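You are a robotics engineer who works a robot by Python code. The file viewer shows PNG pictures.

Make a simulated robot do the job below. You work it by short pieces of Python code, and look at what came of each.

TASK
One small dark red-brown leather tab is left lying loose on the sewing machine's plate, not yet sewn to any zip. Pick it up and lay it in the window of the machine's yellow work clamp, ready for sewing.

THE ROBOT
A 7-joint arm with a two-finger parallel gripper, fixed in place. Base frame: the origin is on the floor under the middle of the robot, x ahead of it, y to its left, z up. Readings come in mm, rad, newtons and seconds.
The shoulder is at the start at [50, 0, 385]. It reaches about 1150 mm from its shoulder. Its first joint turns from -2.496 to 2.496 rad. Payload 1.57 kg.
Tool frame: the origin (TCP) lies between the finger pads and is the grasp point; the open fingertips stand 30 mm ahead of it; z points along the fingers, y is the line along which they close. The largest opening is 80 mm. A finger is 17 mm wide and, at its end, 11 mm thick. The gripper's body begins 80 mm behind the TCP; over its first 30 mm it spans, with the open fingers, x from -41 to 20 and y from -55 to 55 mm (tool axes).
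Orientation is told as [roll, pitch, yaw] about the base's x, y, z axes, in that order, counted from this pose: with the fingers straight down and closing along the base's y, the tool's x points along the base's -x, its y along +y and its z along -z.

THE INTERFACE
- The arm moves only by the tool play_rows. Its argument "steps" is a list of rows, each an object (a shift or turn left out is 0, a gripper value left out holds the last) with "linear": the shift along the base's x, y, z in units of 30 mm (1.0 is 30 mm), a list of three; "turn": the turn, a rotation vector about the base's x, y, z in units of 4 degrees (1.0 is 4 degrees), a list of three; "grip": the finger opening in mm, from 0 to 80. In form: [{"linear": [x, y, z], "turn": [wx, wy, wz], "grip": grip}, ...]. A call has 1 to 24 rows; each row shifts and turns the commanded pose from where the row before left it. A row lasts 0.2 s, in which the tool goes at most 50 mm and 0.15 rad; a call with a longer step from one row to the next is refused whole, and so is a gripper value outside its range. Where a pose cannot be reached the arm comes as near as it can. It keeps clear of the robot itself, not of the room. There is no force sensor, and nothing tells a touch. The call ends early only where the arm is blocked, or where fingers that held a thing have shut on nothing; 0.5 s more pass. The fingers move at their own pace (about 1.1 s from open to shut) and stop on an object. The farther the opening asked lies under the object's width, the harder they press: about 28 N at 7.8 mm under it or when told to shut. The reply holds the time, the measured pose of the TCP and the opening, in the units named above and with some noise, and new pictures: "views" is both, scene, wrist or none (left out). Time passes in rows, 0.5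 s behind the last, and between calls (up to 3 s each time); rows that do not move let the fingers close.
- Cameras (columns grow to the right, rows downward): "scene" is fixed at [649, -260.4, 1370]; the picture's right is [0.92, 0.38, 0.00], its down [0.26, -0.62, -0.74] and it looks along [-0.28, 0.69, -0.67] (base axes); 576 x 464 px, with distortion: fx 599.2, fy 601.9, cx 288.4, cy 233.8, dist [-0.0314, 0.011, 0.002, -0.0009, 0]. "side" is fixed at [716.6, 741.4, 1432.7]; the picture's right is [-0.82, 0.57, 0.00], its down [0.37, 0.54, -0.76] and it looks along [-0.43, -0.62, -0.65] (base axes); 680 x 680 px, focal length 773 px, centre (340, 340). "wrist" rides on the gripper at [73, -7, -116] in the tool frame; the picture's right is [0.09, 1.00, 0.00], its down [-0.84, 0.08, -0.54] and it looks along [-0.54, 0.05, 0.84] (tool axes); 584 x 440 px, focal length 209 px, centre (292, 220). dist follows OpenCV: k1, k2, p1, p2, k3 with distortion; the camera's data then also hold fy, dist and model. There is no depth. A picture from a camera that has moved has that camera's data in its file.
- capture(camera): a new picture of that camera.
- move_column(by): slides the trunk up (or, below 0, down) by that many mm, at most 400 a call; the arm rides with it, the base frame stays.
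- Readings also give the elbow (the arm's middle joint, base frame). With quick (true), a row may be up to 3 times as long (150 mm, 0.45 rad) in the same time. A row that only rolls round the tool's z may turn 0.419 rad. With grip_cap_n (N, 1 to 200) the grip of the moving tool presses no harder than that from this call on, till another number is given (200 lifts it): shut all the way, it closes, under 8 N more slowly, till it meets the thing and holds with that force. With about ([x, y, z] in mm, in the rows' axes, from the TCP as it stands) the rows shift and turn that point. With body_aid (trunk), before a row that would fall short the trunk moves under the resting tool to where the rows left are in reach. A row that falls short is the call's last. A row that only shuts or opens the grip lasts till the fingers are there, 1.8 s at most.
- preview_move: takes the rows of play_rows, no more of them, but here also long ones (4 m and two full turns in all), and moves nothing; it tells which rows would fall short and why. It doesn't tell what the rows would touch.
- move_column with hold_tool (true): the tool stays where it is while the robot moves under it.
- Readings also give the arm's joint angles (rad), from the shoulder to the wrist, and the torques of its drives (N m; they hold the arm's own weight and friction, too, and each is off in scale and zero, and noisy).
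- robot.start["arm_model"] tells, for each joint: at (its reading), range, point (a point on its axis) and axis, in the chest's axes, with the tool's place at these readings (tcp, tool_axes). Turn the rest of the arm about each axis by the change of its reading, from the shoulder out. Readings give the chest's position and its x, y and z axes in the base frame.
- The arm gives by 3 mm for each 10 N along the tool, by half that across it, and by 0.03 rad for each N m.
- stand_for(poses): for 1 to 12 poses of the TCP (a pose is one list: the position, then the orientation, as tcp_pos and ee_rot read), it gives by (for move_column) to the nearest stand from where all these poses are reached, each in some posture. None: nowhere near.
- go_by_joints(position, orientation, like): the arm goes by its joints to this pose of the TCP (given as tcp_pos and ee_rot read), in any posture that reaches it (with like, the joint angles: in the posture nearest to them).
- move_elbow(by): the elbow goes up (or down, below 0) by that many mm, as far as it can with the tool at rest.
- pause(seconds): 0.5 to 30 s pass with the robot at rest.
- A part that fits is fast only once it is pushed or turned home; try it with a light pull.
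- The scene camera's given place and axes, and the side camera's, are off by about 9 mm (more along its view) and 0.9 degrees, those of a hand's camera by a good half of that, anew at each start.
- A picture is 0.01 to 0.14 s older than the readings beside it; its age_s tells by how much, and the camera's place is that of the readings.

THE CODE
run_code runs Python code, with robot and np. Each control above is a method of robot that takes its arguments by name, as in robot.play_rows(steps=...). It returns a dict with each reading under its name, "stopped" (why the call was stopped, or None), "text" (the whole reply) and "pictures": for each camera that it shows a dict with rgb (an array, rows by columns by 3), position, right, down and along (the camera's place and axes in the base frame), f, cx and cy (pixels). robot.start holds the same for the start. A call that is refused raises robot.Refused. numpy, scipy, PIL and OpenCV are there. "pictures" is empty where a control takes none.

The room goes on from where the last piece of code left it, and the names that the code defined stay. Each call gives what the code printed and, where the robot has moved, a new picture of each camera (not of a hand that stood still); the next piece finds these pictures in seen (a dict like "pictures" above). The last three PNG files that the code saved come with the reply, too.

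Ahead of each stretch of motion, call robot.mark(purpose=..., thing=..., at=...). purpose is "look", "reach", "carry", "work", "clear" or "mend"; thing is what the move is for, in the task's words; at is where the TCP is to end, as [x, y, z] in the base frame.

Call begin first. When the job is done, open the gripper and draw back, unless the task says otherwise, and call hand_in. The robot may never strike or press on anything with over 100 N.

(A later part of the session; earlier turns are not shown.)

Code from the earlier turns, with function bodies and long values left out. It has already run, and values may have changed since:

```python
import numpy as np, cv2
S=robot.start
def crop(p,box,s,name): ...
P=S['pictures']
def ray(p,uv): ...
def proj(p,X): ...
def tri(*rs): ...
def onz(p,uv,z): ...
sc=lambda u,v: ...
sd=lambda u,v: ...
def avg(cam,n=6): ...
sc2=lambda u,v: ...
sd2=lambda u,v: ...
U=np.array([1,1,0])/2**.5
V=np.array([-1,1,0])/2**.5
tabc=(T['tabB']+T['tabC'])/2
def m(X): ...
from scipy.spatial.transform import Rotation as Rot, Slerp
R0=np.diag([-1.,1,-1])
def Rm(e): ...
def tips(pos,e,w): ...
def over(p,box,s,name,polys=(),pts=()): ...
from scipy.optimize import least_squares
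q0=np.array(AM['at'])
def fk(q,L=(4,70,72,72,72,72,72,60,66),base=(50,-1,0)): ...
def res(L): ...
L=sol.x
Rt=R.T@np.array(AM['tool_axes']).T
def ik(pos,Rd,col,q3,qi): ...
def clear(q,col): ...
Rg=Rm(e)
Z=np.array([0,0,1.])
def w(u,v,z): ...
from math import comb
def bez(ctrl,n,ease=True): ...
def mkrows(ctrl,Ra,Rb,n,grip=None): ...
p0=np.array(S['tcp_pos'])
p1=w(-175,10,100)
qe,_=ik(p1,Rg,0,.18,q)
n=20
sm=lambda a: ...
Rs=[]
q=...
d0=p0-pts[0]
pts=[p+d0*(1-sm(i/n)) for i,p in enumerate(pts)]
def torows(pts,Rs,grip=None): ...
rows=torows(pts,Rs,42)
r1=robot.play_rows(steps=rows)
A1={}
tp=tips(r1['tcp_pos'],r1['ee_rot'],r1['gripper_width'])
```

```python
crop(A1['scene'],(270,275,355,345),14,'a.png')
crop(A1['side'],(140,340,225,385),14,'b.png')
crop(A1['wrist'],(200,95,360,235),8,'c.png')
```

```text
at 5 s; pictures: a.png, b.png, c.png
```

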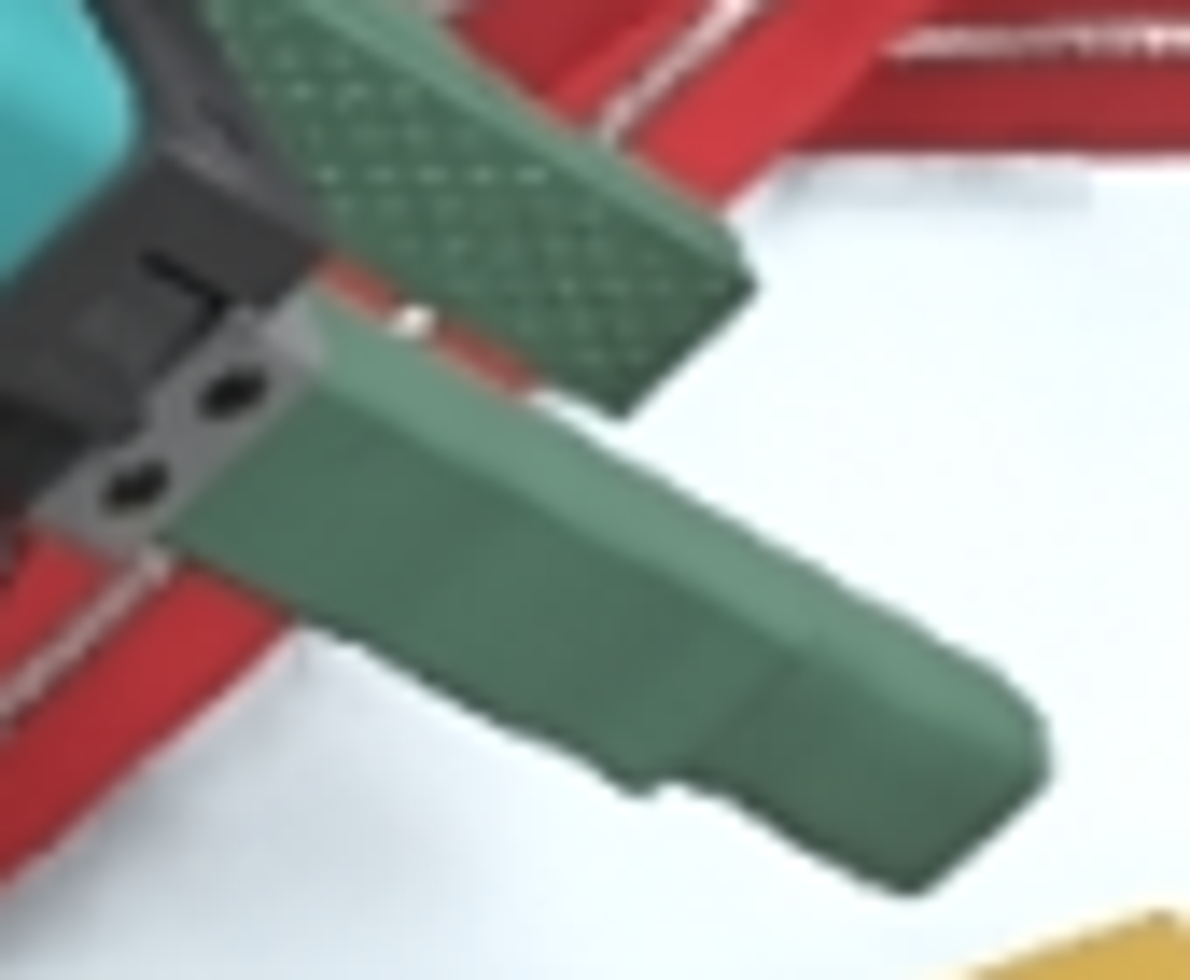

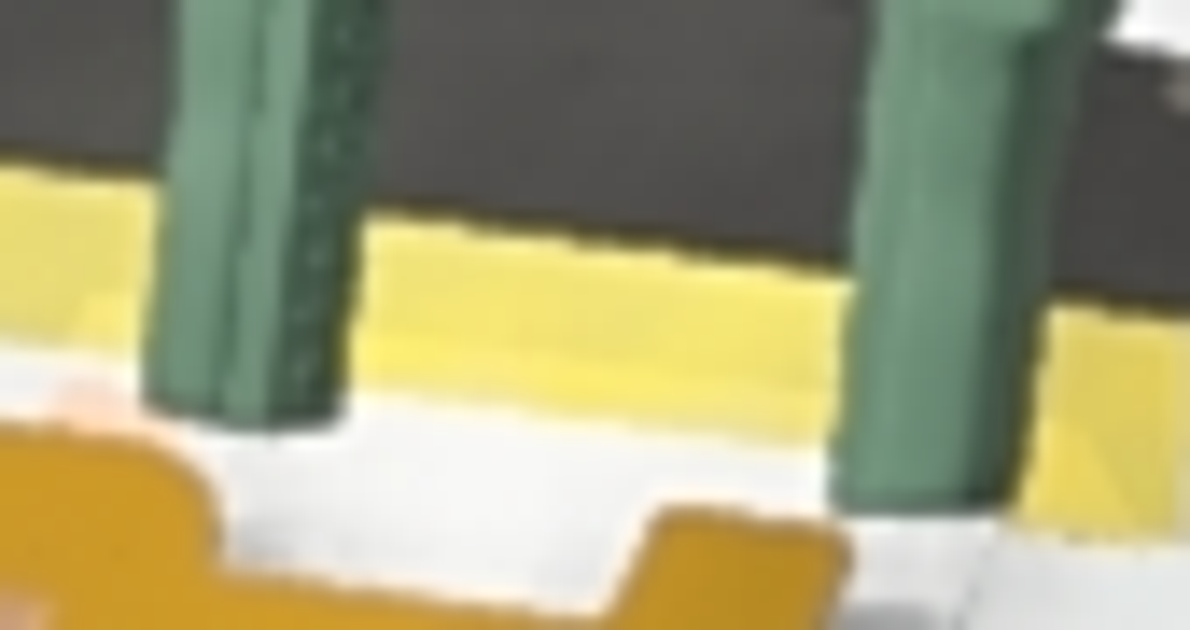

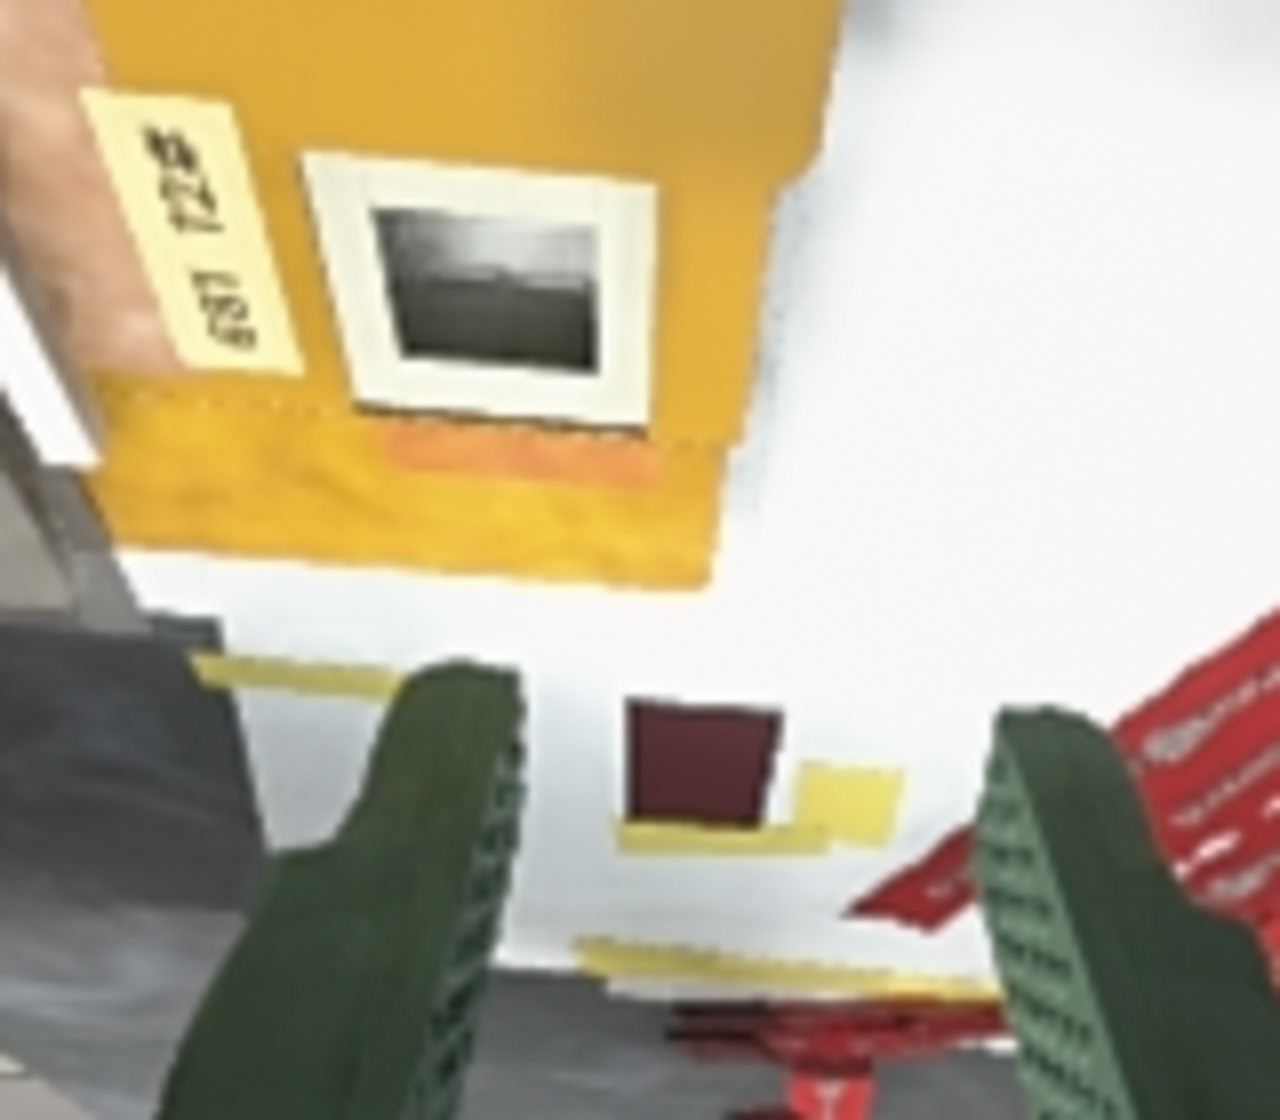

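```python
def C(x0,y0,s): return lambda u,v:(x0+u/s-.5,y0+v/s-.5)
poses={0:(np.array(S['tcp_pos']),Rm(S['ee_rot']),79.9),1:(np.array(r1['tcp_pos']),Rm(r1['ee_rot']),41.8)}
wp=r1['pictures'].get('wrist',A1['wrist'])
Rw0=np.stack([P['wrist'][k] for k in('right','down','along')],1);Wr=poses[0][1].T@Rw0;Wp=poses[0][1].T@(P['wrist']['position']-poses[0][0]);print(Wp,poses[1][1].T@(A1['wrist']['position']-poses[1][0]))
FO=[] # cam,pose,finger,xsign,uv
def addF(cam,k,c,d):
    for (s,x),uv in d.items(): FO.append((cam,k,s,x,np.array(c(*uv))))
addF('scene',0,C(160,150,12),{(1,1):(525,418),(1,-1):(618,443)})
addF('side',0,C(555,460,10),{(-1,-1):(178,325),(-1,1):(270,268),(1,-1):(733,815)})
addF('wrist',0,C(190,150,6),{(-1,1):(292,155),(-1,-1):(300,275),(1,1):(960,210),(1,-1):(930,328)})
addF('scene',1,C(270,275,14),{(1,1):(622,422),(1,-1):(760,287)})
addF('side',1,C(140,340,14),{(-1,-1):(270,433),(-1,1):(342,418),(1,-1):(830,508)})
addF('wrist',1,C(200,95,8),{(-1,1):(520,668),(1,1):(1000,707)})
PO=[]
def addP(cam,k,c,d,sg=.4):
    for n,uv in d.items(): PO.append((cam,k,n,np.array(c(*uv)),sg))
addP('scene',0,sc,{'tabA':(732,268),'tabB':(797,354),'tabC':(922,202),'hole':(1158,401),'yA':(757,174),'yB':(803,230),'yC':(884,123),'pk1':(152,810),'pk2':(172,855),'sy1':(967,606),'sy2':(1008,592)})
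addP('side',0,sd,{'tabA':(644,897),'tabB':(505,873),'tabC':(537,1146),'tabD':(389,1119),'hole':(118,1149),'yA':(732,1015),'yB':(628,996),'yC':(672,1199),'yt':(974,193),'yD':(340,1212),'yE':(597,1218)})
addP('scene',0,C(315,335,16),{'wi1':(310,422),'wi2':(617,313),'wi3':(770,555),'wi4':(455,673),'L1':(333,845),'L2':(853,652),'L3':(948,808),'wo1':(160,378),'wo2':(688,192),'wo3':(915,572),'wo4':(388,772)})
addP('side',0,C(125,390,16),{'wi1':(738,362),'wi2':(620,610),'wi3':(293,570),'wi4':(418,320),'L1':(342,113),'L2':(125,530),'L4':(145,92),'wo1':(865,263),'wo2':(660,715),'wo3':(155,638),'wo4':(378,193)})
addP('wrist',1,C(200,95,8),{'wi1':(598,225),'wi2':(598,376),'wi3':(402,356),'wi4':(372,206),'L1':(230,102),'L2':(303,375),'L3':(183,366),'L4':(80,88),'tabA':(783,711),'tabB':(626,698),'tabC':(760,828),'tabD':(628,818),'yA':(905,770),'yB':(803,763),'yC':(890,846),'yD':(617,852),'wo1':(657,184),'wo2':(648,437),'wo3':(354,411),'wo4':(300,151)})
addP('wrist',1,C(0,0,3),{'pk1':(553,47),'pk2':(487,38),'yt':(1040,23),'zc':(1135,95),'zs1':(1208,208),'zs2':(1305,165),'bolt':(510,366),'caut':(497,736),'bigknob':(340,950),'nose':(855,768)},1.)
addP('wrist',1,C(200,95,8),{'sy1':(188,652),'sy2':(203,684),'zf':(840,915)},.5)
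addP('scene',0,C(200,180,5),{'zc':(307,835),'zs1':(343,735),'zs2':(282,705),'yt':(335,963),'dot1':(96,1052),'bolt':(838,1171)},.7)
addP('side',0,C(60,260,4),{'zc':(722,497),'zs1':(783,548),'zs2':(838,526),'dot1':(663,346),'bolt':(163,538)},.7)
addP('side',0,sd2,{'zf':(570,1233)},.5)
addP('scene',0,C(0,0,2),{'dot2':(245,578)},.7);addP('side',0,C(0,0,2),{'dot2':(785,660)},.7)
addP('scene',0,sc2,{'caut':(808,1240),'bigknob':(805,1078),'nose':(357,630),'lamptip':(92,425),'lampneck':(275,368)},1.5)
addP('side',0,sd2,{'lamptip':(540,132),'lampneck':(368,107),'nose':(450,680)},2.5)
flat=['hole','yA','yB','yC','yD','yE','sy1','sy2','dot1','dot2','yt']
def cams(x):
    out={}
    for i,c in enumerate(('scene','side')):
        p=dict(P[c]);d=x[6*i:6*i+6];Rc=np.stack([p[k] for k in('right','down','along')],1)
        p['position']=p['position']+Rc@d[:3];Rc=Rc@Rot.from_rotvec(d[3:]/1000).as_matrix()
        p['right'],p['down'],p['along']=Rc.T;out[c]=p
    return out
def wcam(x,pos,R):
    d=x[12:18];Rc=R@Wr@Rot.from_rotvec(d[3:]/1000).as_matrix()
    return dict(position=pos+R@(Wp+Wr@d[:3]),right=Rc[:,0],down=Rc[:,1],along=Rc[:,2],f=208.6,cx=292.,cy=220.)
def solve():
    global names,XB,CA,PT,PZ
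    names=sorted({o[2] for o in PO});ks=sorted(poses);nb=21+6*len(ks)
    x=np.zeros(nb+3*len(names));x[18]=8;x[19]=30;x[20]=800
    ca=cams(x)
    for i,n in enumerate(names):
        rs=[ray(ca[c] if c!='wrist' else wcam(x,*poses[k][:2]),uv) for c,k,nn,uv,_ in PO if nn==n]
        x[nb+3*i:nb+3*i+3]=tri(*rs)[0] if len(rs)>1 else rs[0][0]+rs[0][1]*(800-rs[0][0][2])/rs[0][1][2]
    def pz(x): return {k:(poses[k][0]+x[21+6*j:24+6*j],Rot.from_rotvec(x[24+6*j:27+6*j]/1000).as_matrix()@poses[k][1]) for j,k in enumerate(ks)}
    def f(x):
        ca=cams(x);ps=pz(x);wc_={k:wcam(x,*ps[k]) for k in ks};X=dict(zip(names,x[nb:].reshape(-1,3)));r=[]
        for c,k,s,xs,uv in FO:
            r+=list((proj(ca[c] if c!='wrist' else wc_[k],ps[k][0]+ps[k][1]@[xs*x[18],s*poses[k][2]/2,x[19]])-uv)/.5)
        for c,k,n,uv,sg in PO: r+=list((proj(ca[c] if c!='wrist' else wc_[k],X[n])-uv)/sg)
        r+=[(X[n][2]-x[20])/.4 for n in flat]
        r+=list(x[:18]/np.array([6,6,10,10,10,10]*2+[4,4,6,6,6,6]));r+=[(x[18]-8)/1,(x[19]-30)/.5]
        r+=list(x[21:nb]/np.array([.4,.4,.4,1.5,1.5,1.5]*len(ks)))
        return np.array(r)
    s=least_squares(f,x,loss='soft_l1',f_scale=1.5);XB=s.x;CA=cams(XB);PT=dict(zip(names,XB[nb:].reshape(-1,3)));PZ=pz(XB)
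    sdv=np.sqrt(np.diag(np.linalg.inv(s.jac.T@s.jac)))
    print('cams',XB[:18],'hw,tip,z',XB[18:21],sdv[18:21],'rms',np.sqrt(np.mean(s.fun**2)));print('pose corr',XB[21:nb])
    obs=[o[:4] for o in FO]+[o[:3] for o in PO]
    for i,o in enumerate(obs):
        if np.abs(s.fun[2*i:2*i+2]).max()>2:print('big',o,s.fun[2*i:2*i+2])
    for i,n in enumerate(names):
        if n[:2] in('ta','wi','wo','la','no','L1','L2','bi','ca'):print(n,PT[n],m(PT[n]),sdv[nb+3*i:nb+3*i+3])
solve()
```

```text
[  73.9   -6.6 -116.1] [  73.8   -5.6 -116.4]
cams [  7.9  -1.8   3.9  15.2 -12.    9.5  -2.4  -2.2  -3.4  -5.4   5.2  -5.2
  -1.5   3.9   7.   -8.4   1.3   6.3] hw,tip,z [  8.   30.  800.3] [0.2 0.5 0.7] rms 1.0840799897469724
pose corr [ 0.3 -0.2 -0.  -0.2 -0.1  0.1 -0.3  0.2  0.   0.8  0.5 -0.1]
big ('wrist', 0, 1, 1) [-2.2  0.4]
big ('side', 1, 1, -1) [-2.8 -0.8]
big ('wrist', 1, 1, 1) [-3.4 -0.5]
big ('scene', 0, 'yt') [ -7.1 -12.5]
big ('scene', 0, 'nose') [0.2 2.9]
L1 [547.6 114.1 815.3] [-168.6  -43.9   20.1] [0.7 0.7 0.7]
L2 [576.  142.4 815.1] [-128.6  -44.    19.9] [0.7 0.7 0.7]
bigknob [727.  114.5 983.7] [ -41.5 -170.5  188.5] [1.5 1.2 1.3]
caut [746.6 155.2 898.4] [   1.2 -155.6  103.2] [1.7 1.5 1.5]
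lampneck [ 611.8  227.  1016.7] [-43.4  -9.5 221.5] [1.4 2.2 1.7]
lamptip [578.3 226.9 993. ] [-67.1  14.1 197.9] [1.5 2.2 1.8]
nose [637.2 282.4 903.7] [ 13.8  11.7 108.5] [1.4 2.1 2.1]
tabA [602.8 263.7 800.7] [-23.8  22.8   5.5] [0.7 0.8 0.8]
tabB [623.4 242.9 800.6] [-23.9  -6.4   5.4] [0.7 0.8 0.8]
tabC [642.6 303.8 800.2] [32.8 23.   5.1] [0.7 0.9 0.8]
tabD [663.4 283.1 800.3] [32.8 -6.3  5.2] [0.8 1.  1. ]
wi1 [533.9 148.9 812.2] [-153.7   -9.6   17. ] [0.7 0.6 0.7]
wi2 [550.9 165.8 812.5] [-129.7   -9.7   17.4] [0.7 0.7 0.7]
wi3 [567.5 149.7 812.2] [-129.3  -32.8   17. ] [0.7 0.7 0.7]
wi4 [550.5 132.5 812.2] [-153.5  -33.    17. ] [0.7 0.7 0.7]
wo1 [523.2 147.  814.3] [-162.5   -3.4   19.1] [0.7 0.6 0.7]
wo2 [552.9 176.9 813.7] [-120.4   -3.3   18.6] [0.7 0.7 0.7]
wo3 [578.  151.3 813.8] [-120.8  -39.1   18.7] [0.7 0.7 0.7]
wo4 [548.6 122.2 814.2] [-162.2  -38.9   19. ] [0.7 0.7 0.7]
at 5 s; pictures: none, as the robot has not moved
```

```python
PO[:]=[o for o in PO if not(o[0]=='scene' and o[2]=='yt')]
solve()
def hand(pos,R):
    f=lambda *a:pos+R@np.array(a,float);pl=[]
    for z in(-80,-112): pl.append([f(x,y,z) for x,y in((-41,-15),(-41,15),(-15,15),(-15,-15))])
    an=np.linspace(0,2*np.pi,30)
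    for z in(-120,-145): pl.append([f(40*np.cos(a),40*np.sin(a),z) for a in an])
    pl.append([f(x,y,-160) for x,y in((-35,-35),(-35,35),(35,35),(35,-35))])
    for y in(-35,35): pl.append([f(40*np.cos(a),y,-215+40*np.sin(a)) for a in an])
    return pl
def wi(c,A): return dict(CA[c],rgb=A[c]['rgb'])
h=hand(*PZ[1])
over(wi('scene',A1),(100,140,360,350),4,'a.png',h)
over(wi('side',A1),(110,60,300,390),3,'b.png',h)
tc=np.mean([PT['tab'+k] for k in 'ABCD'],0);print(tc,m(tc))
g=np.r_[tc[:2],XB[20]]-1.5*U-Rg@[8,0,30]
for n in('lamptip','lampneck','nose'):print(n,Rg.T@(PT[n]-g))
```

```text
cams [  7.6  -1.2   4.   15.9 -11.6   8.5  -2.4  -2.1  -3.4  -5.3   5.2  -5.2
  -1.5   3.8   6.9  -9.    1.3   6.3] hw,tip,z [  8.   30.  800.4] [0.2 0.5 0.7] rms 0.6486880908323925
pose corr [ 0.3 -0.2 -0.  -0.2 -0.1  0.1 -0.3  0.2  0.   0.9  0.5 -0. ]
big ('wrist', 0, 1, 1) [-2.3  0.4]
big ('side', 1, 1, -1) [-2.8 -0.8]
big ('wrist', 1, 1, 1) [-3.5 -0.5]
big ('scene', 0, 'nose') [0.2 2.9]
L1 [547.6 114.1 815.2] [-168.6  -44.    20. ] [0.7 0.7 0.7]
L2 [576.  142.4 815.1] [-128.5  -44.    19.9] [0.7 0.7 0.7]
bigknob [726.8 114.4 983.8] [ -41.7 -170.5  188.6] [1.5 1.2 1.2]
caut [746.6 155.1 898.5] [   1.1 -155.6  103.4] [1.7 1.5 1.5]
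lampneck [ 611.7  226.9 1016.6] [-43.5  -9.5 221.4] [1.4 2.2 1.7]
lamptip [578.3 226.8 993. ] [-67.2  14.1 197.8] [1.4 2.2 1.8]
nose [637.2 282.4 903.8] [ 13.8  11.7 108.6] [1.4 2.1 2.1]
tabA [602.8 263.8 800.8] [-23.7  22.8   5.6] [0.7 0.8 0.8]
tabB [623.4 243.  800.7] [-23.9  -6.4   5.5] [0.7 0.8 0.8]
tabC [642.7 304.  800.4] [32.9 23.1  5.2] [0.7 0.9 0.8]
tabD [663.4 283.2 800.5] [32.8 -6.2  5.3] [0.7 1.  1. ]
wi1 [533.9 148.9 812.2] [-153.7   -9.6   17. ] [0.7 0.6 0.7]
wi2 [550.9 165.9 812.5] [-129.6   -9.7   17.4] [0.7 0.7 0.7]
wi3 [567.5 149.8 812.2] [-129.3  -32.8   17. ] [0.7 0.7 0.7]
wi4 [550.5 132.5 812.2] [-153.5  -33.    17. ] [0.7 0.7 0.7]
wo1 [523.3 147.1 814.3] [-162.5   -3.4   19.1] [0.7 0.6 0.7]
wo2 [552.9 177.  813.7] [-120.4   -3.2   18.6] [0.7 0.7 0.7]
wo3 [578.  151.3 813.9] [-120.8  -39.1   18.7] [0.7 0.7 0.7]
wo4 [548.6 122.2 814.2] [-162.1  -38.9   19. ] [0.7 0.7 0.7]
[633.1 273.5 800.6] [4.5 8.3 5.4]
lamptip [ -62.     5.8 -162.7]
lampneck [ -95.3  -17.8 -165.6]
nose [-66.7   3.4 -42.3]
at 5 s; pictures: a.png, b.png
```

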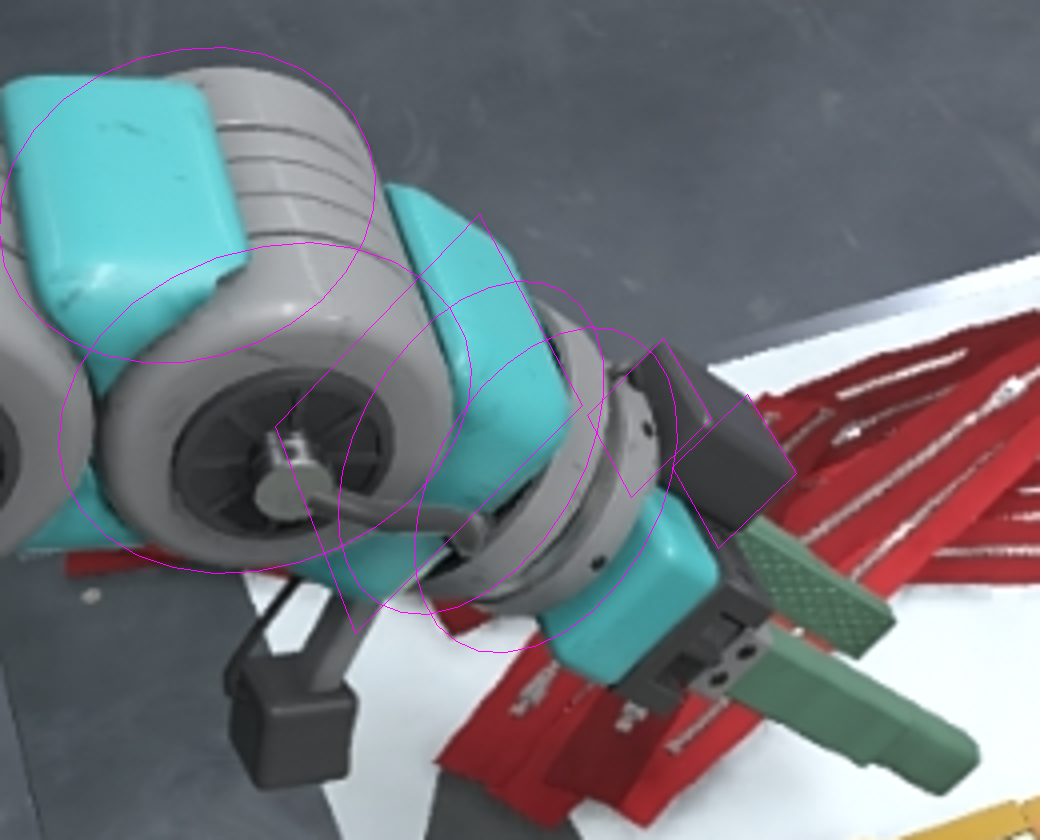

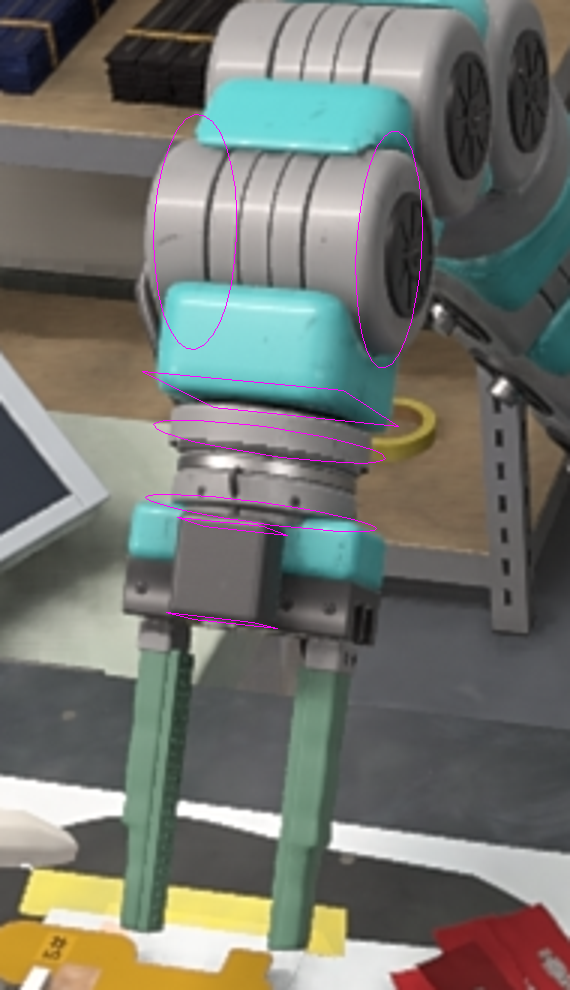

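```python
p2=g+7*Z-6*U
cur=np.array(r1['tcp_pos'])
rows,pts,Rs=mkrows([cur,cur+70*U-40*Z,p2-35*U+18*Z,p2],Rm(r1['ee_rot']),Rg,12)
pv=robot.preview_move(steps=rows)['text'];print(pv)
if 'every row' in pv:
    robot.mark(purpose='reach',thing='leather tab',at=[float(x) for x in p2])
    r2=robot.play_rows(steps=rows);print(r2['text']);print(p2)
    A2={}
    for c in ['scene','side','wrist']: A2[c],_=avg(c)
    print(A2['wrist']['position'])
    crop(A2['scene'],(395,270,480,345),14,'a.png')
    crop(A2['side'],(85,495,185,595),11,'b.png')
    crop(A2['wrist'],(210,130,380,250),8,'c.png')
```

```text
every row is in reach
time: 7.8
tcp_pos: [618.3, 260.7, 833.9]
ee_rot: [0.002, -0.695, 0.787]
gripper_width: 41.8
joint angles: [-1.497, 0.037, 0.426, 0.065, -0.937, 0.524, -0.349]
joint torques: [0.41, -5.92, -8.96, -2.49, 0.5, -0.29, 0.08]
elbow: [298.8, 51.7, 934.4]
joints allow a turn about the tool's z of: [3.491, -2.618]
trunk travel left (down, up): [-105.0, 105.0]
chest position: [1.1, 1.0, 468.8]
chest axes: [[1.0, 0.0, -0.0014], [0.0, 1.0, -0.0017], [0.0014, 0.0017, 1.0]]
[618.5 258.9 835.5]
[530.6 163.4 876.3]
at 8 s; pictures: scene, wrist, side, a.png, b.png, c.png
```

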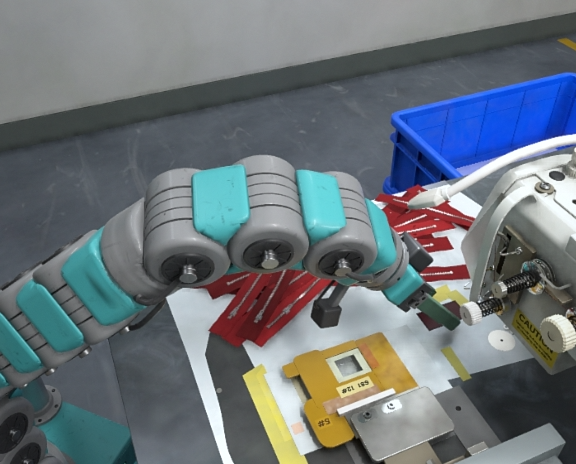

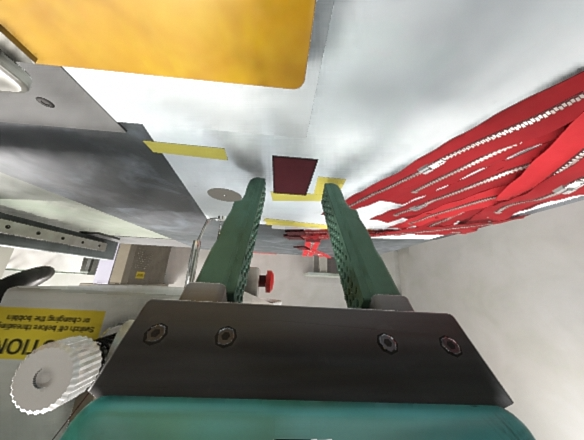

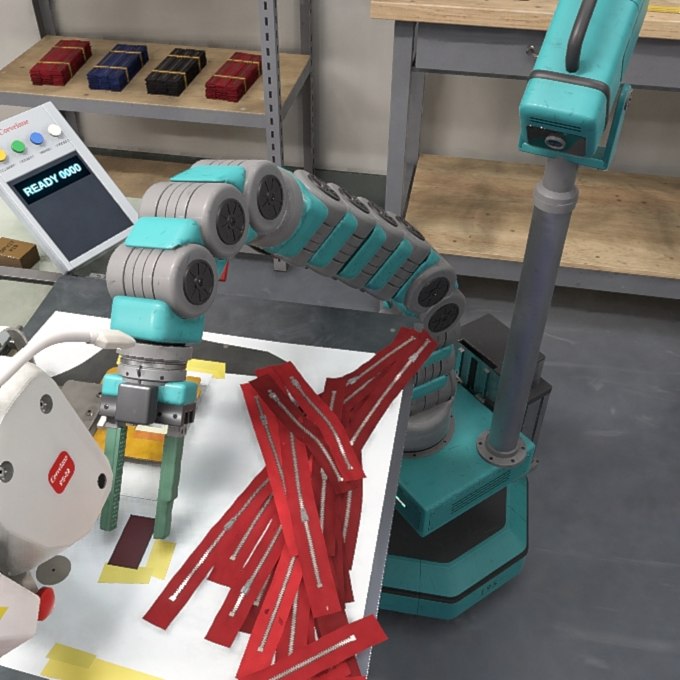

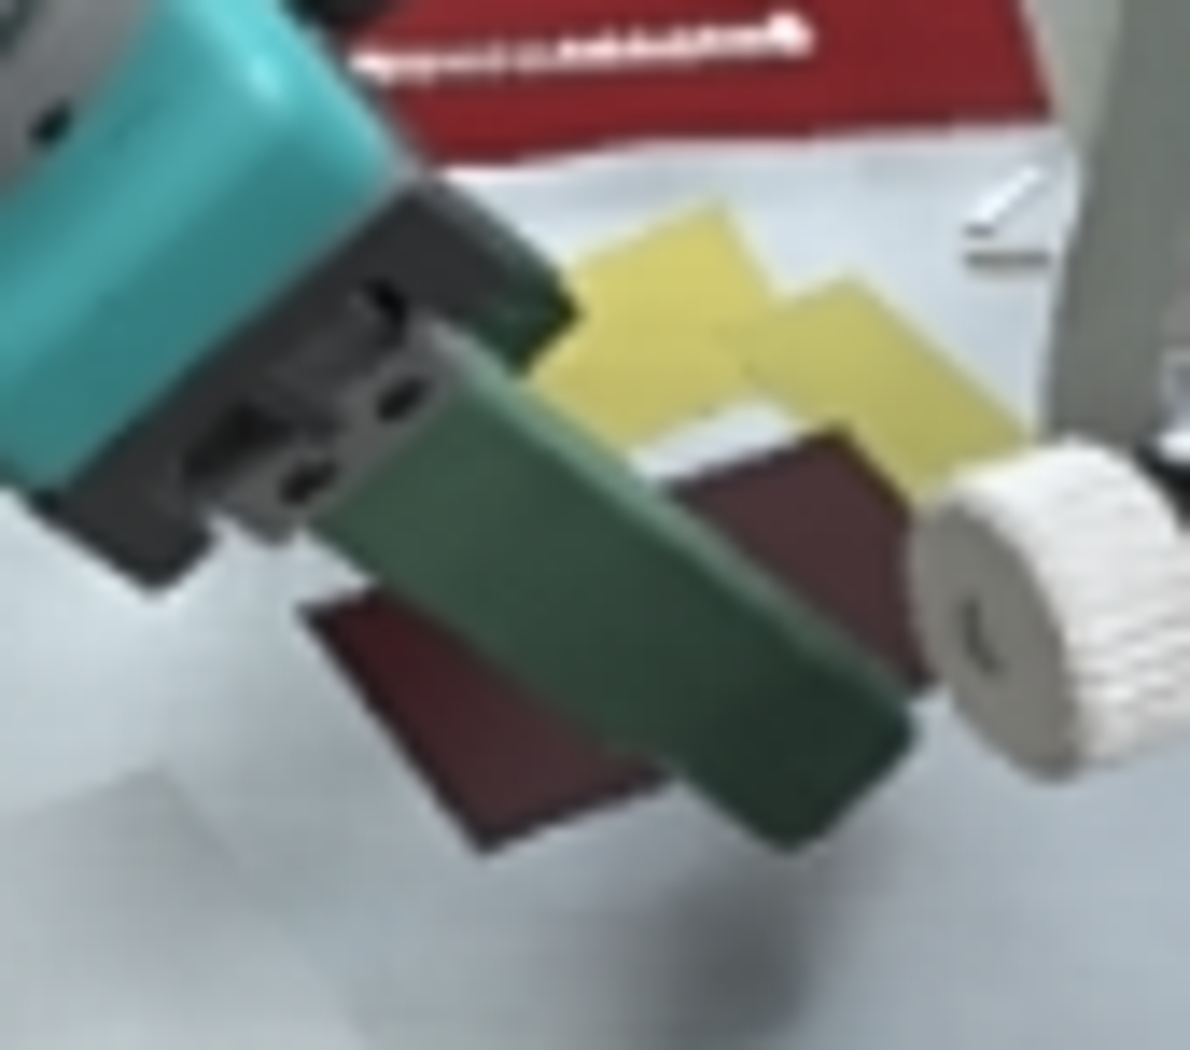

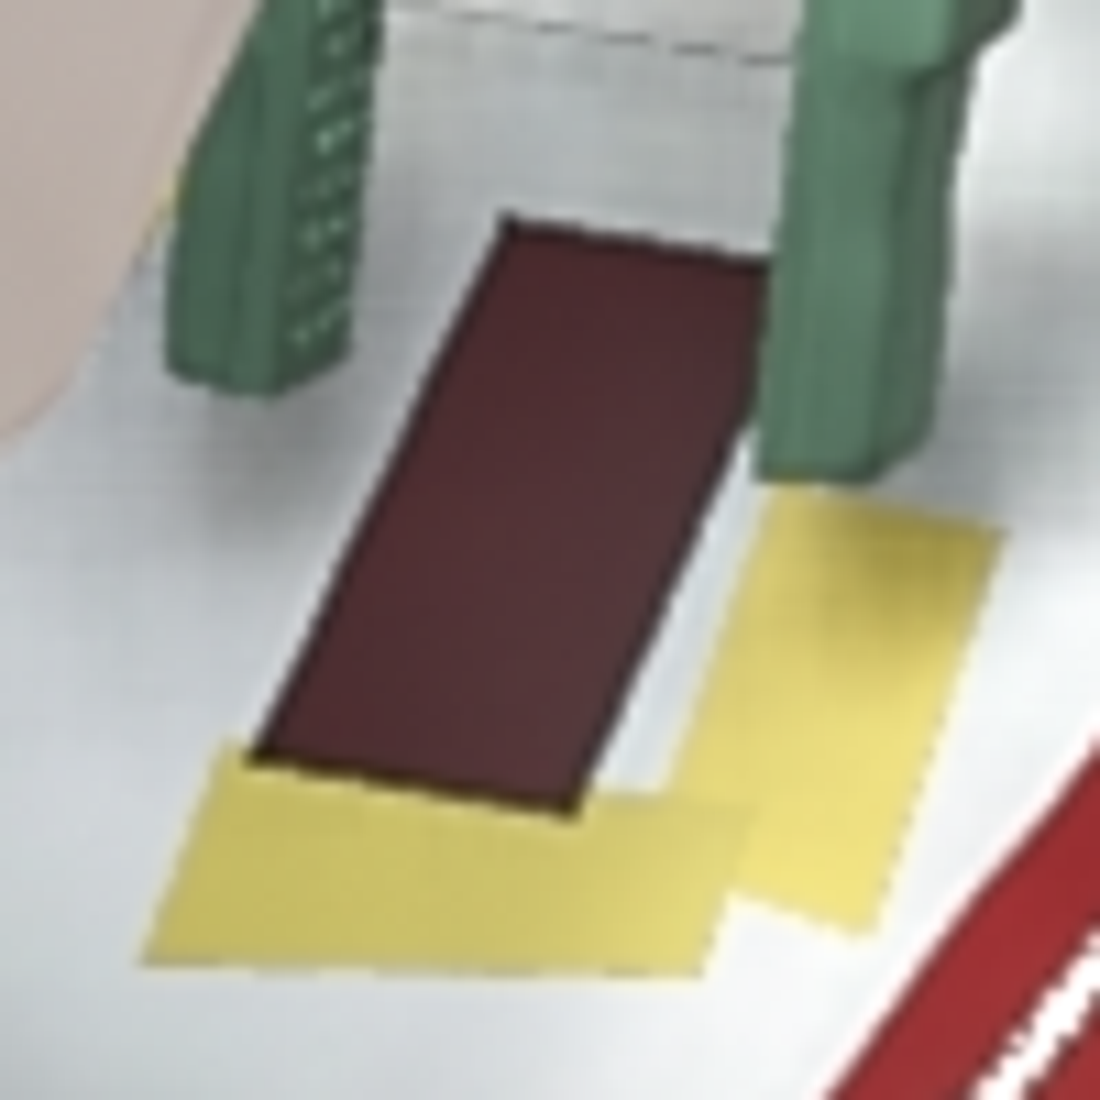

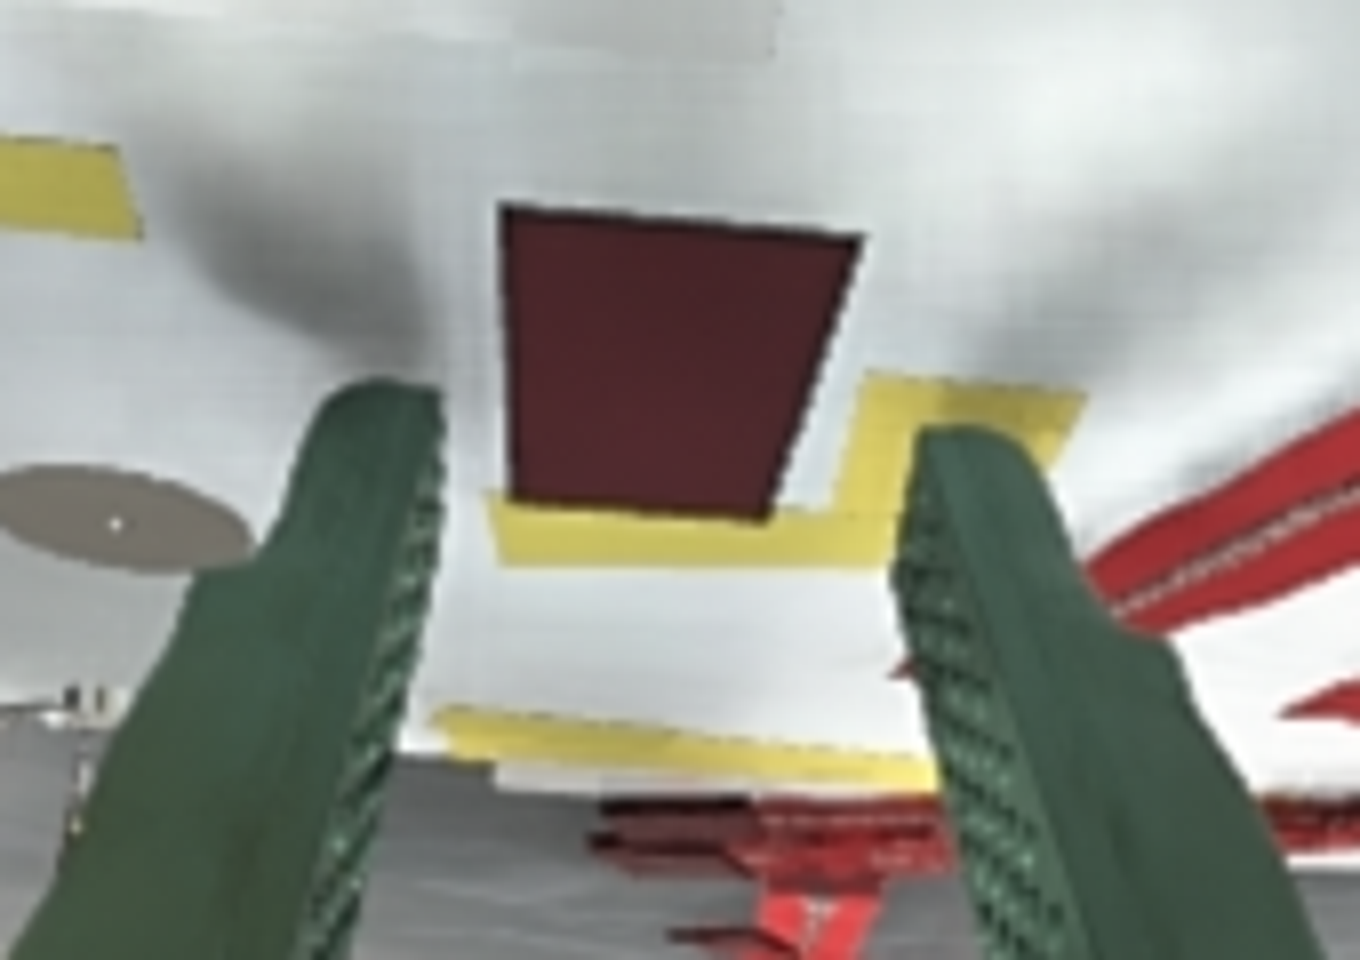

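```python
def posew(p):
    Rc=np.stack([p[k] for k in('right','down','along')],1);R=Rot.from_matrix(Rc@Wr.T).as_matrix();return p['position']-R@Wp,R
for i in range(4):
    a,b=posew(robot.capture(camera='wrist')['pictures']['wrist']);print(a,np.round(Rot.from_matrix(b@R0).as_euler('xyz'),4).tolist())
print(posew(A1['wrist'])[0])
poses[1]=(*posew(A1['wrist']),41.8);poses[2]=(*posew(A2['wrist']),41.8)
addF('scene',2,C(395,270,14),{(1,-1):(582,315)})
addF('side',2,C(85,495,11),{(-1,-1):(277,398),(-1,1):(350,358),(1,-1):(756,480)})
addP('wrist',2,C(210,130,8),{'tabA':(867,236),'tabB':(498,203),'tabC':(768,520),'tabD':(510,498),'yA':(1090,396),'yB':(866,372),'yD':(498,566),'hole':(115,524),'sy3':(118,146),'sy4':(145,240),'zf':(888,677),'yF':(486,491)})
addP('side',0,C(85,495,11),{'yF':(224,742)})
addP('scene',0,sc,{'sy3':(853,447),'sy4':(900,431)})
addP('wrist',2,C(0,0,1),{'sy1':(142,141),'sy2':(154,152),'knob':(42,379)},1.)
addP('scene',0,C(395,270,14),{'knob':(985,635)},1.)
solve()
pos,R=PZ[2]
for s in(-1,1):print(m(pos+R@[XB[18],s*20.9,XB[19]]),(pos+R@[XB[18],s*20.9,XB[19]])[2]-XB[20])
print(m(PT['knob']))
```

```text
[618.4 261.1 834.7] [0.0023, -0.6968, 0.7859]
[618.4 261.1 834.7] [0.0023, -0.6968, 0.7859]
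[618.4 261.1 834.7] [0.0023, -0.6968, 0.7859]
[618.4 261.1 834.7] [0.0023, -0.6968, 0.7859]
[504.6 147.4 897.3]
cams [  7.7  -3.1   3.7  14.4 -11.5   7.7  -1.8  -0.3  -4.1  -3.3   4.9  -5.1
  -1.7   4.    7.   -8.1   1.9   6.1] hw,tip,z [  8.   29.8 800.9] [0.2 0.5 0.6] rms 0.6716860194127373
pose corr [ 0.3 -0.  -0.  -0.1 -0.1  0.1  0.3  0.2 -0.1  0.9 -0.  -0.4 -1.3 -0.2
  0.1 -0.1  0.4  0.5]
big ('side', 1, 1, -1) [-2.3 -1.4]
big ('wrist', 1, -1, 1) [2.2 0.1]
big ('wrist', 1, 1, 1) [-3.1 -0.4]
big ('side', 2, 1, -1) [-2.6  0.1]
big ('scene', 0, 'nose') [0.2 2.9]
L1 [547.7 114.9 815.7] [-168.   -43.4   20.5] [0.7 0.6 0.7]
L2 [576.  143.2 815.6] [-127.9  -43.5   20.4] [0.7 0.6 0.6]
bigknob [727.  115.4 984.5] [ -40.8 -169.8  189.3] [1.4 1.1 1.2]
caut [746.8 156.2 899.1] [   2.1 -155.   104. ] [1.6 1.4 1.5]
lampneck [ 611.7  228.3 1017.1] [-42.6  -8.5 221.9] [1.4 2.2 1.7]
lamptip [578.2 228.1 993.4] [-66.3  15.  198.3] [1.4 2.1 1.8]
nose [637.2 283.5 904.2] [ 14.6  12.5 109. ] [1.4 2.  2. ]
tabA [602.7 264.8 801.1] [-23.1  23.7   5.9] [0.6 0.5 0.6]
tabB [623.4 243.9 801. ] [-23.2  -5.7   5.9] [0.6 0.5 0.6]
tabC [642.8 304.9 800.9] [33.6 23.7  5.7] [0.7 0.6 0.6]
tabD [663.4 284.1 800.8] [33.5 -5.5  5.7] [0.7 0.6 0.6]
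wi1 [533.9 149.7 812.6] [-153.1   -9.1   17.4] [0.6 0.6 0.6]
wi2 [551.  166.7 813. ] [-129.    -9.1   17.8] [0.6 0.6 0.6]
wi3 [567.5 150.6 812.7] [-128.7  -32.2   17.5] [0.7 0.6 0.6]
wi4 [550.6 133.3 812.7] [-152.9  -32.4   17.5] [0.7 0.6 0.6]
wo1 [523.3 147.8 814.7] [-162.    -2.9   19.6] [0.6 0.6 0.6]
wo2 [553.  177.8 814.2] [-119.8   -2.7   19. ] [0.6 0.6 0.6]
wo3 [578.  152.1 814.3] [-120.2  -38.6   19.1] [0.7 0.6 0.7]
wo4 [548.7 123.  814.6] [-161.6  -38.4   19.5] [0.7 0.6 0.7]
[ -2.6 -10.1  11.6] 5.90913910249219
[-2.7 31.7 11.7] 5.989016471139621
[-45.6 -77.8 119.8]
at 8 s; pictures: none, as the robot has not moved
```

```python
def line(d,n,grip=None):
    rows,_,_=mkrows([np.zeros(3),np.array(d)],Rg,Rg,n,grip);return rows
def look(n=4):
    A={c:avg(c,n)[0] for c in['scene','side','wrist']};p,R=posew(A['wrist']);print('settled',p,m(p),np.round(Rot.from_matrix(R@R0).as_euler('xyz'),4).tolist());return A
def tabcrops(A):
    crop(A['scene'],(395,270,480,345),12,'a.png');crop(A['side'],(85,495,185,595),10,'b.png');crop(A['wrist'],(235,140,355,220),10,'c.png')
d=6.8*U-1.4*V-6.4*Z
print(m(poses[2][0]+d))
robot.mark(purpose='reach',thing='leather tab',at=[float(x) for x in poses[2][0]+d])
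r3=robot.play_rows(steps=line(d,4,36));print(r3['text'])
A3=look();tabcrops(A3)
```

```text
[-7.8  8.5 33.1]
time: 8.8
tcp_pos: [623.0, 263.8, 829.2]
ee_rot: [0.002, -0.696, 0.778]
gripper_width: 35.9
joint angles: [-1.497, 0.044, 0.431, 0.061, -0.93, 0.52, -0.351]
joint torques: [-0.21, -4.81, -8.13, 0.48, 0.61, -0.52, 0.08]
elbow: [301.5, 59.0, 931.5]
joints allow a turn about the tool's z of: [3.665, -2.618]
trunk travel left (down, up): [-105.0, 105.0]
chest position: [1.0, 0.9, 468.9]
chest axes: [[1.0, 0.0, -0.0012], [0.0, 1.0, -0.0016], [0.0012, 0.0016, 1.0]]
settled [623.9 265.3 829.6] [-7.7  9.  34.4] [0.0034, -0.6956, 0.7786]
at 9 s; pictures: scene, wrist, side, a.png, b.png, c.png
```

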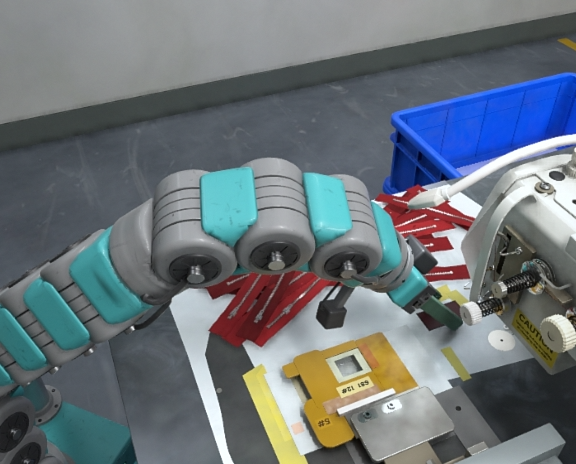

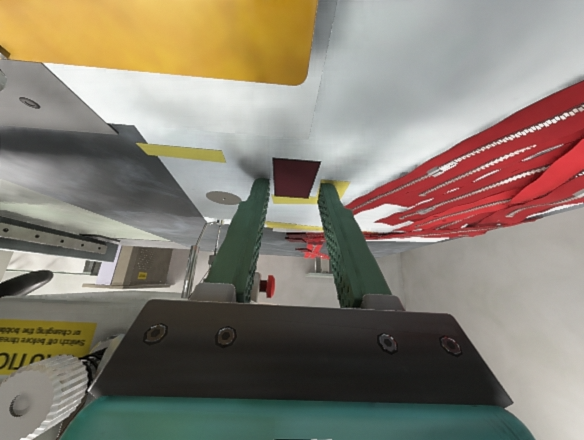

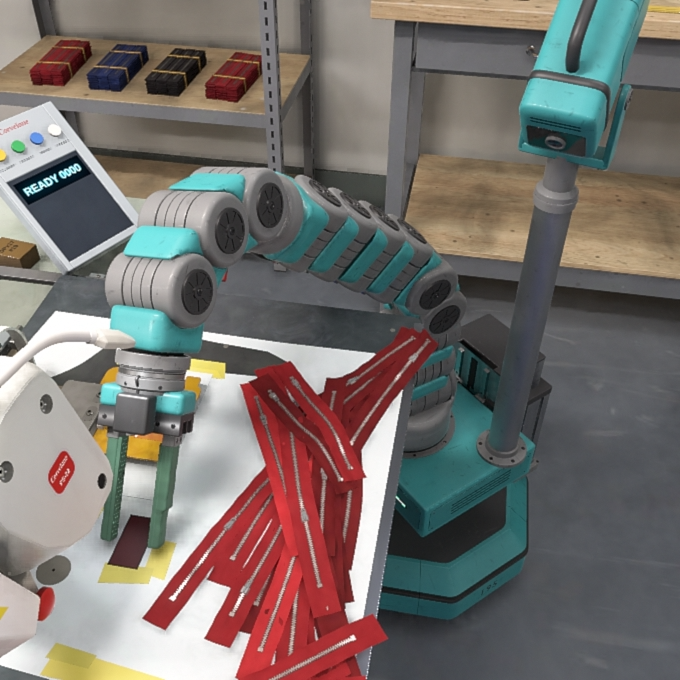

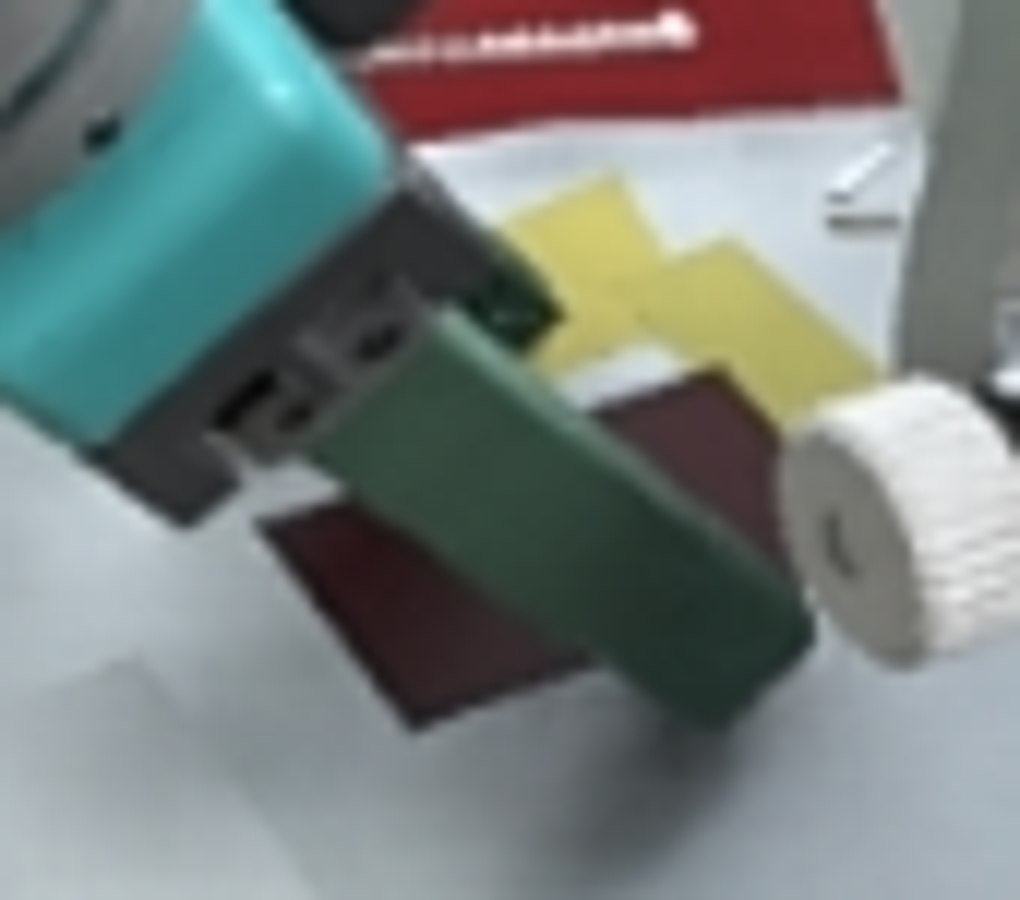

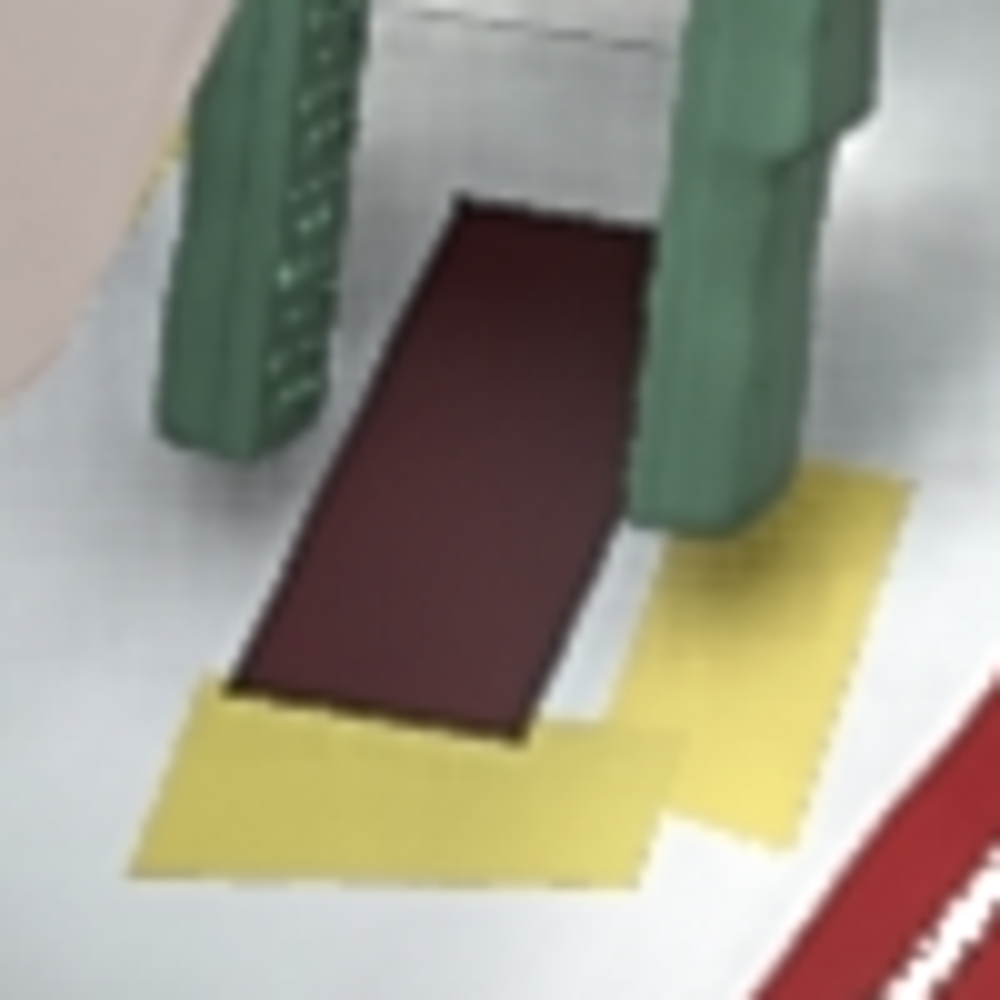

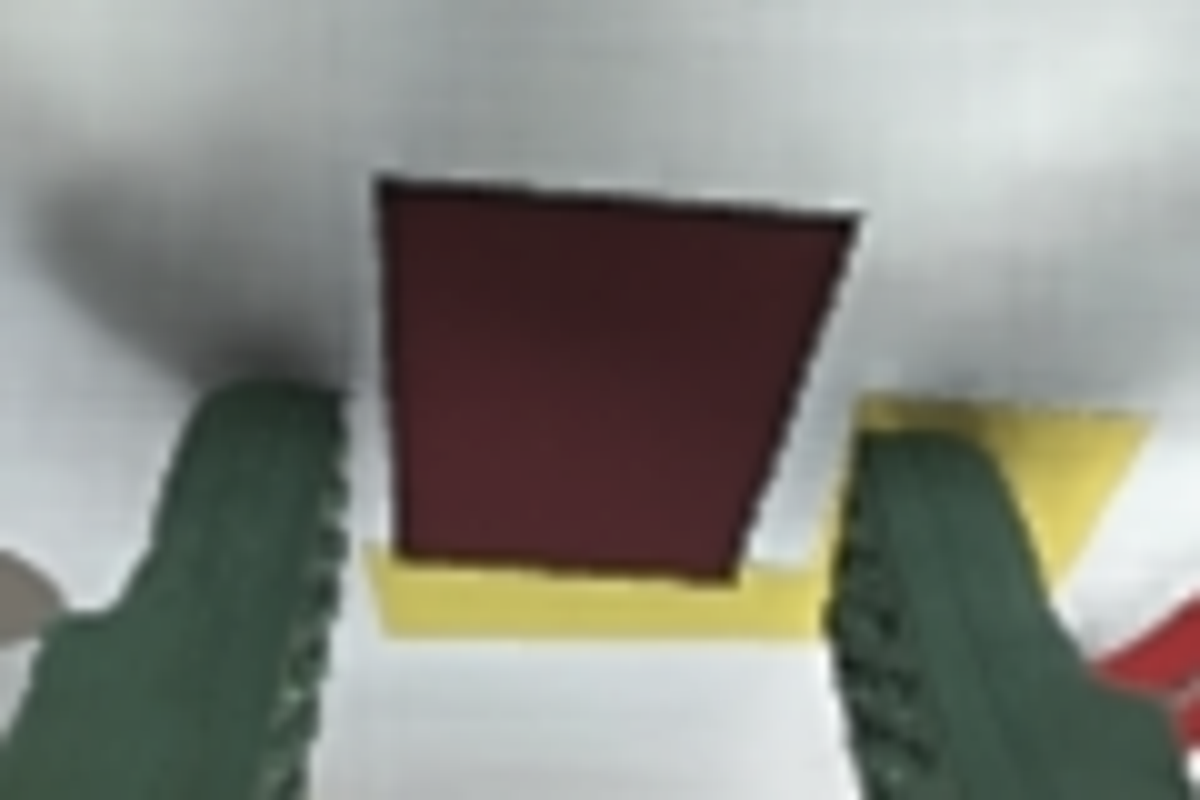

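```python
d=-0.5*V-1.5*Z
robot.mark(purpose='reach',thing='leather tab',at=[float(x) for x in posew(A3['wrist'])[0]+d])
r4=robot.play_rows(steps=line(d,2));print(r4['text'])
A4=look();tabcrops(A4)
```

```text
time: 9.4
tcp_pos: [623.3, 263.6, 829.1]
ee_rot: [0.0, -0.7, 0.782]
gripper_width: 35.7
joint angles: [-1.494, 0.042, 0.431, 0.065, -0.934, 0.517, -0.347]
joint torques: [0.95, 8.09, -1.96, -0.74, -0.44, 5.4, 0.01]
elbow: [301.4, 58.6, 929.5]
joints allow a turn about the tool's z of: [3.491, -2.618]
trunk travel left (down, up): [-105.0, 105.0]
chest position: [0.6, 0.9, 469.0]
chest axes: [[1.0, 0.0001, -0.0004], [-0.0001, 1.0, -0.0014], [0.0004, 0.0014, 1.0]]
settled [623.1 265.  828.7] [-8.5  9.4 33.5] [0.0009, -0.7003, 0.7794]
at 9 s; pictures: scene, wrist, side, a.png, b.png, c.png
```

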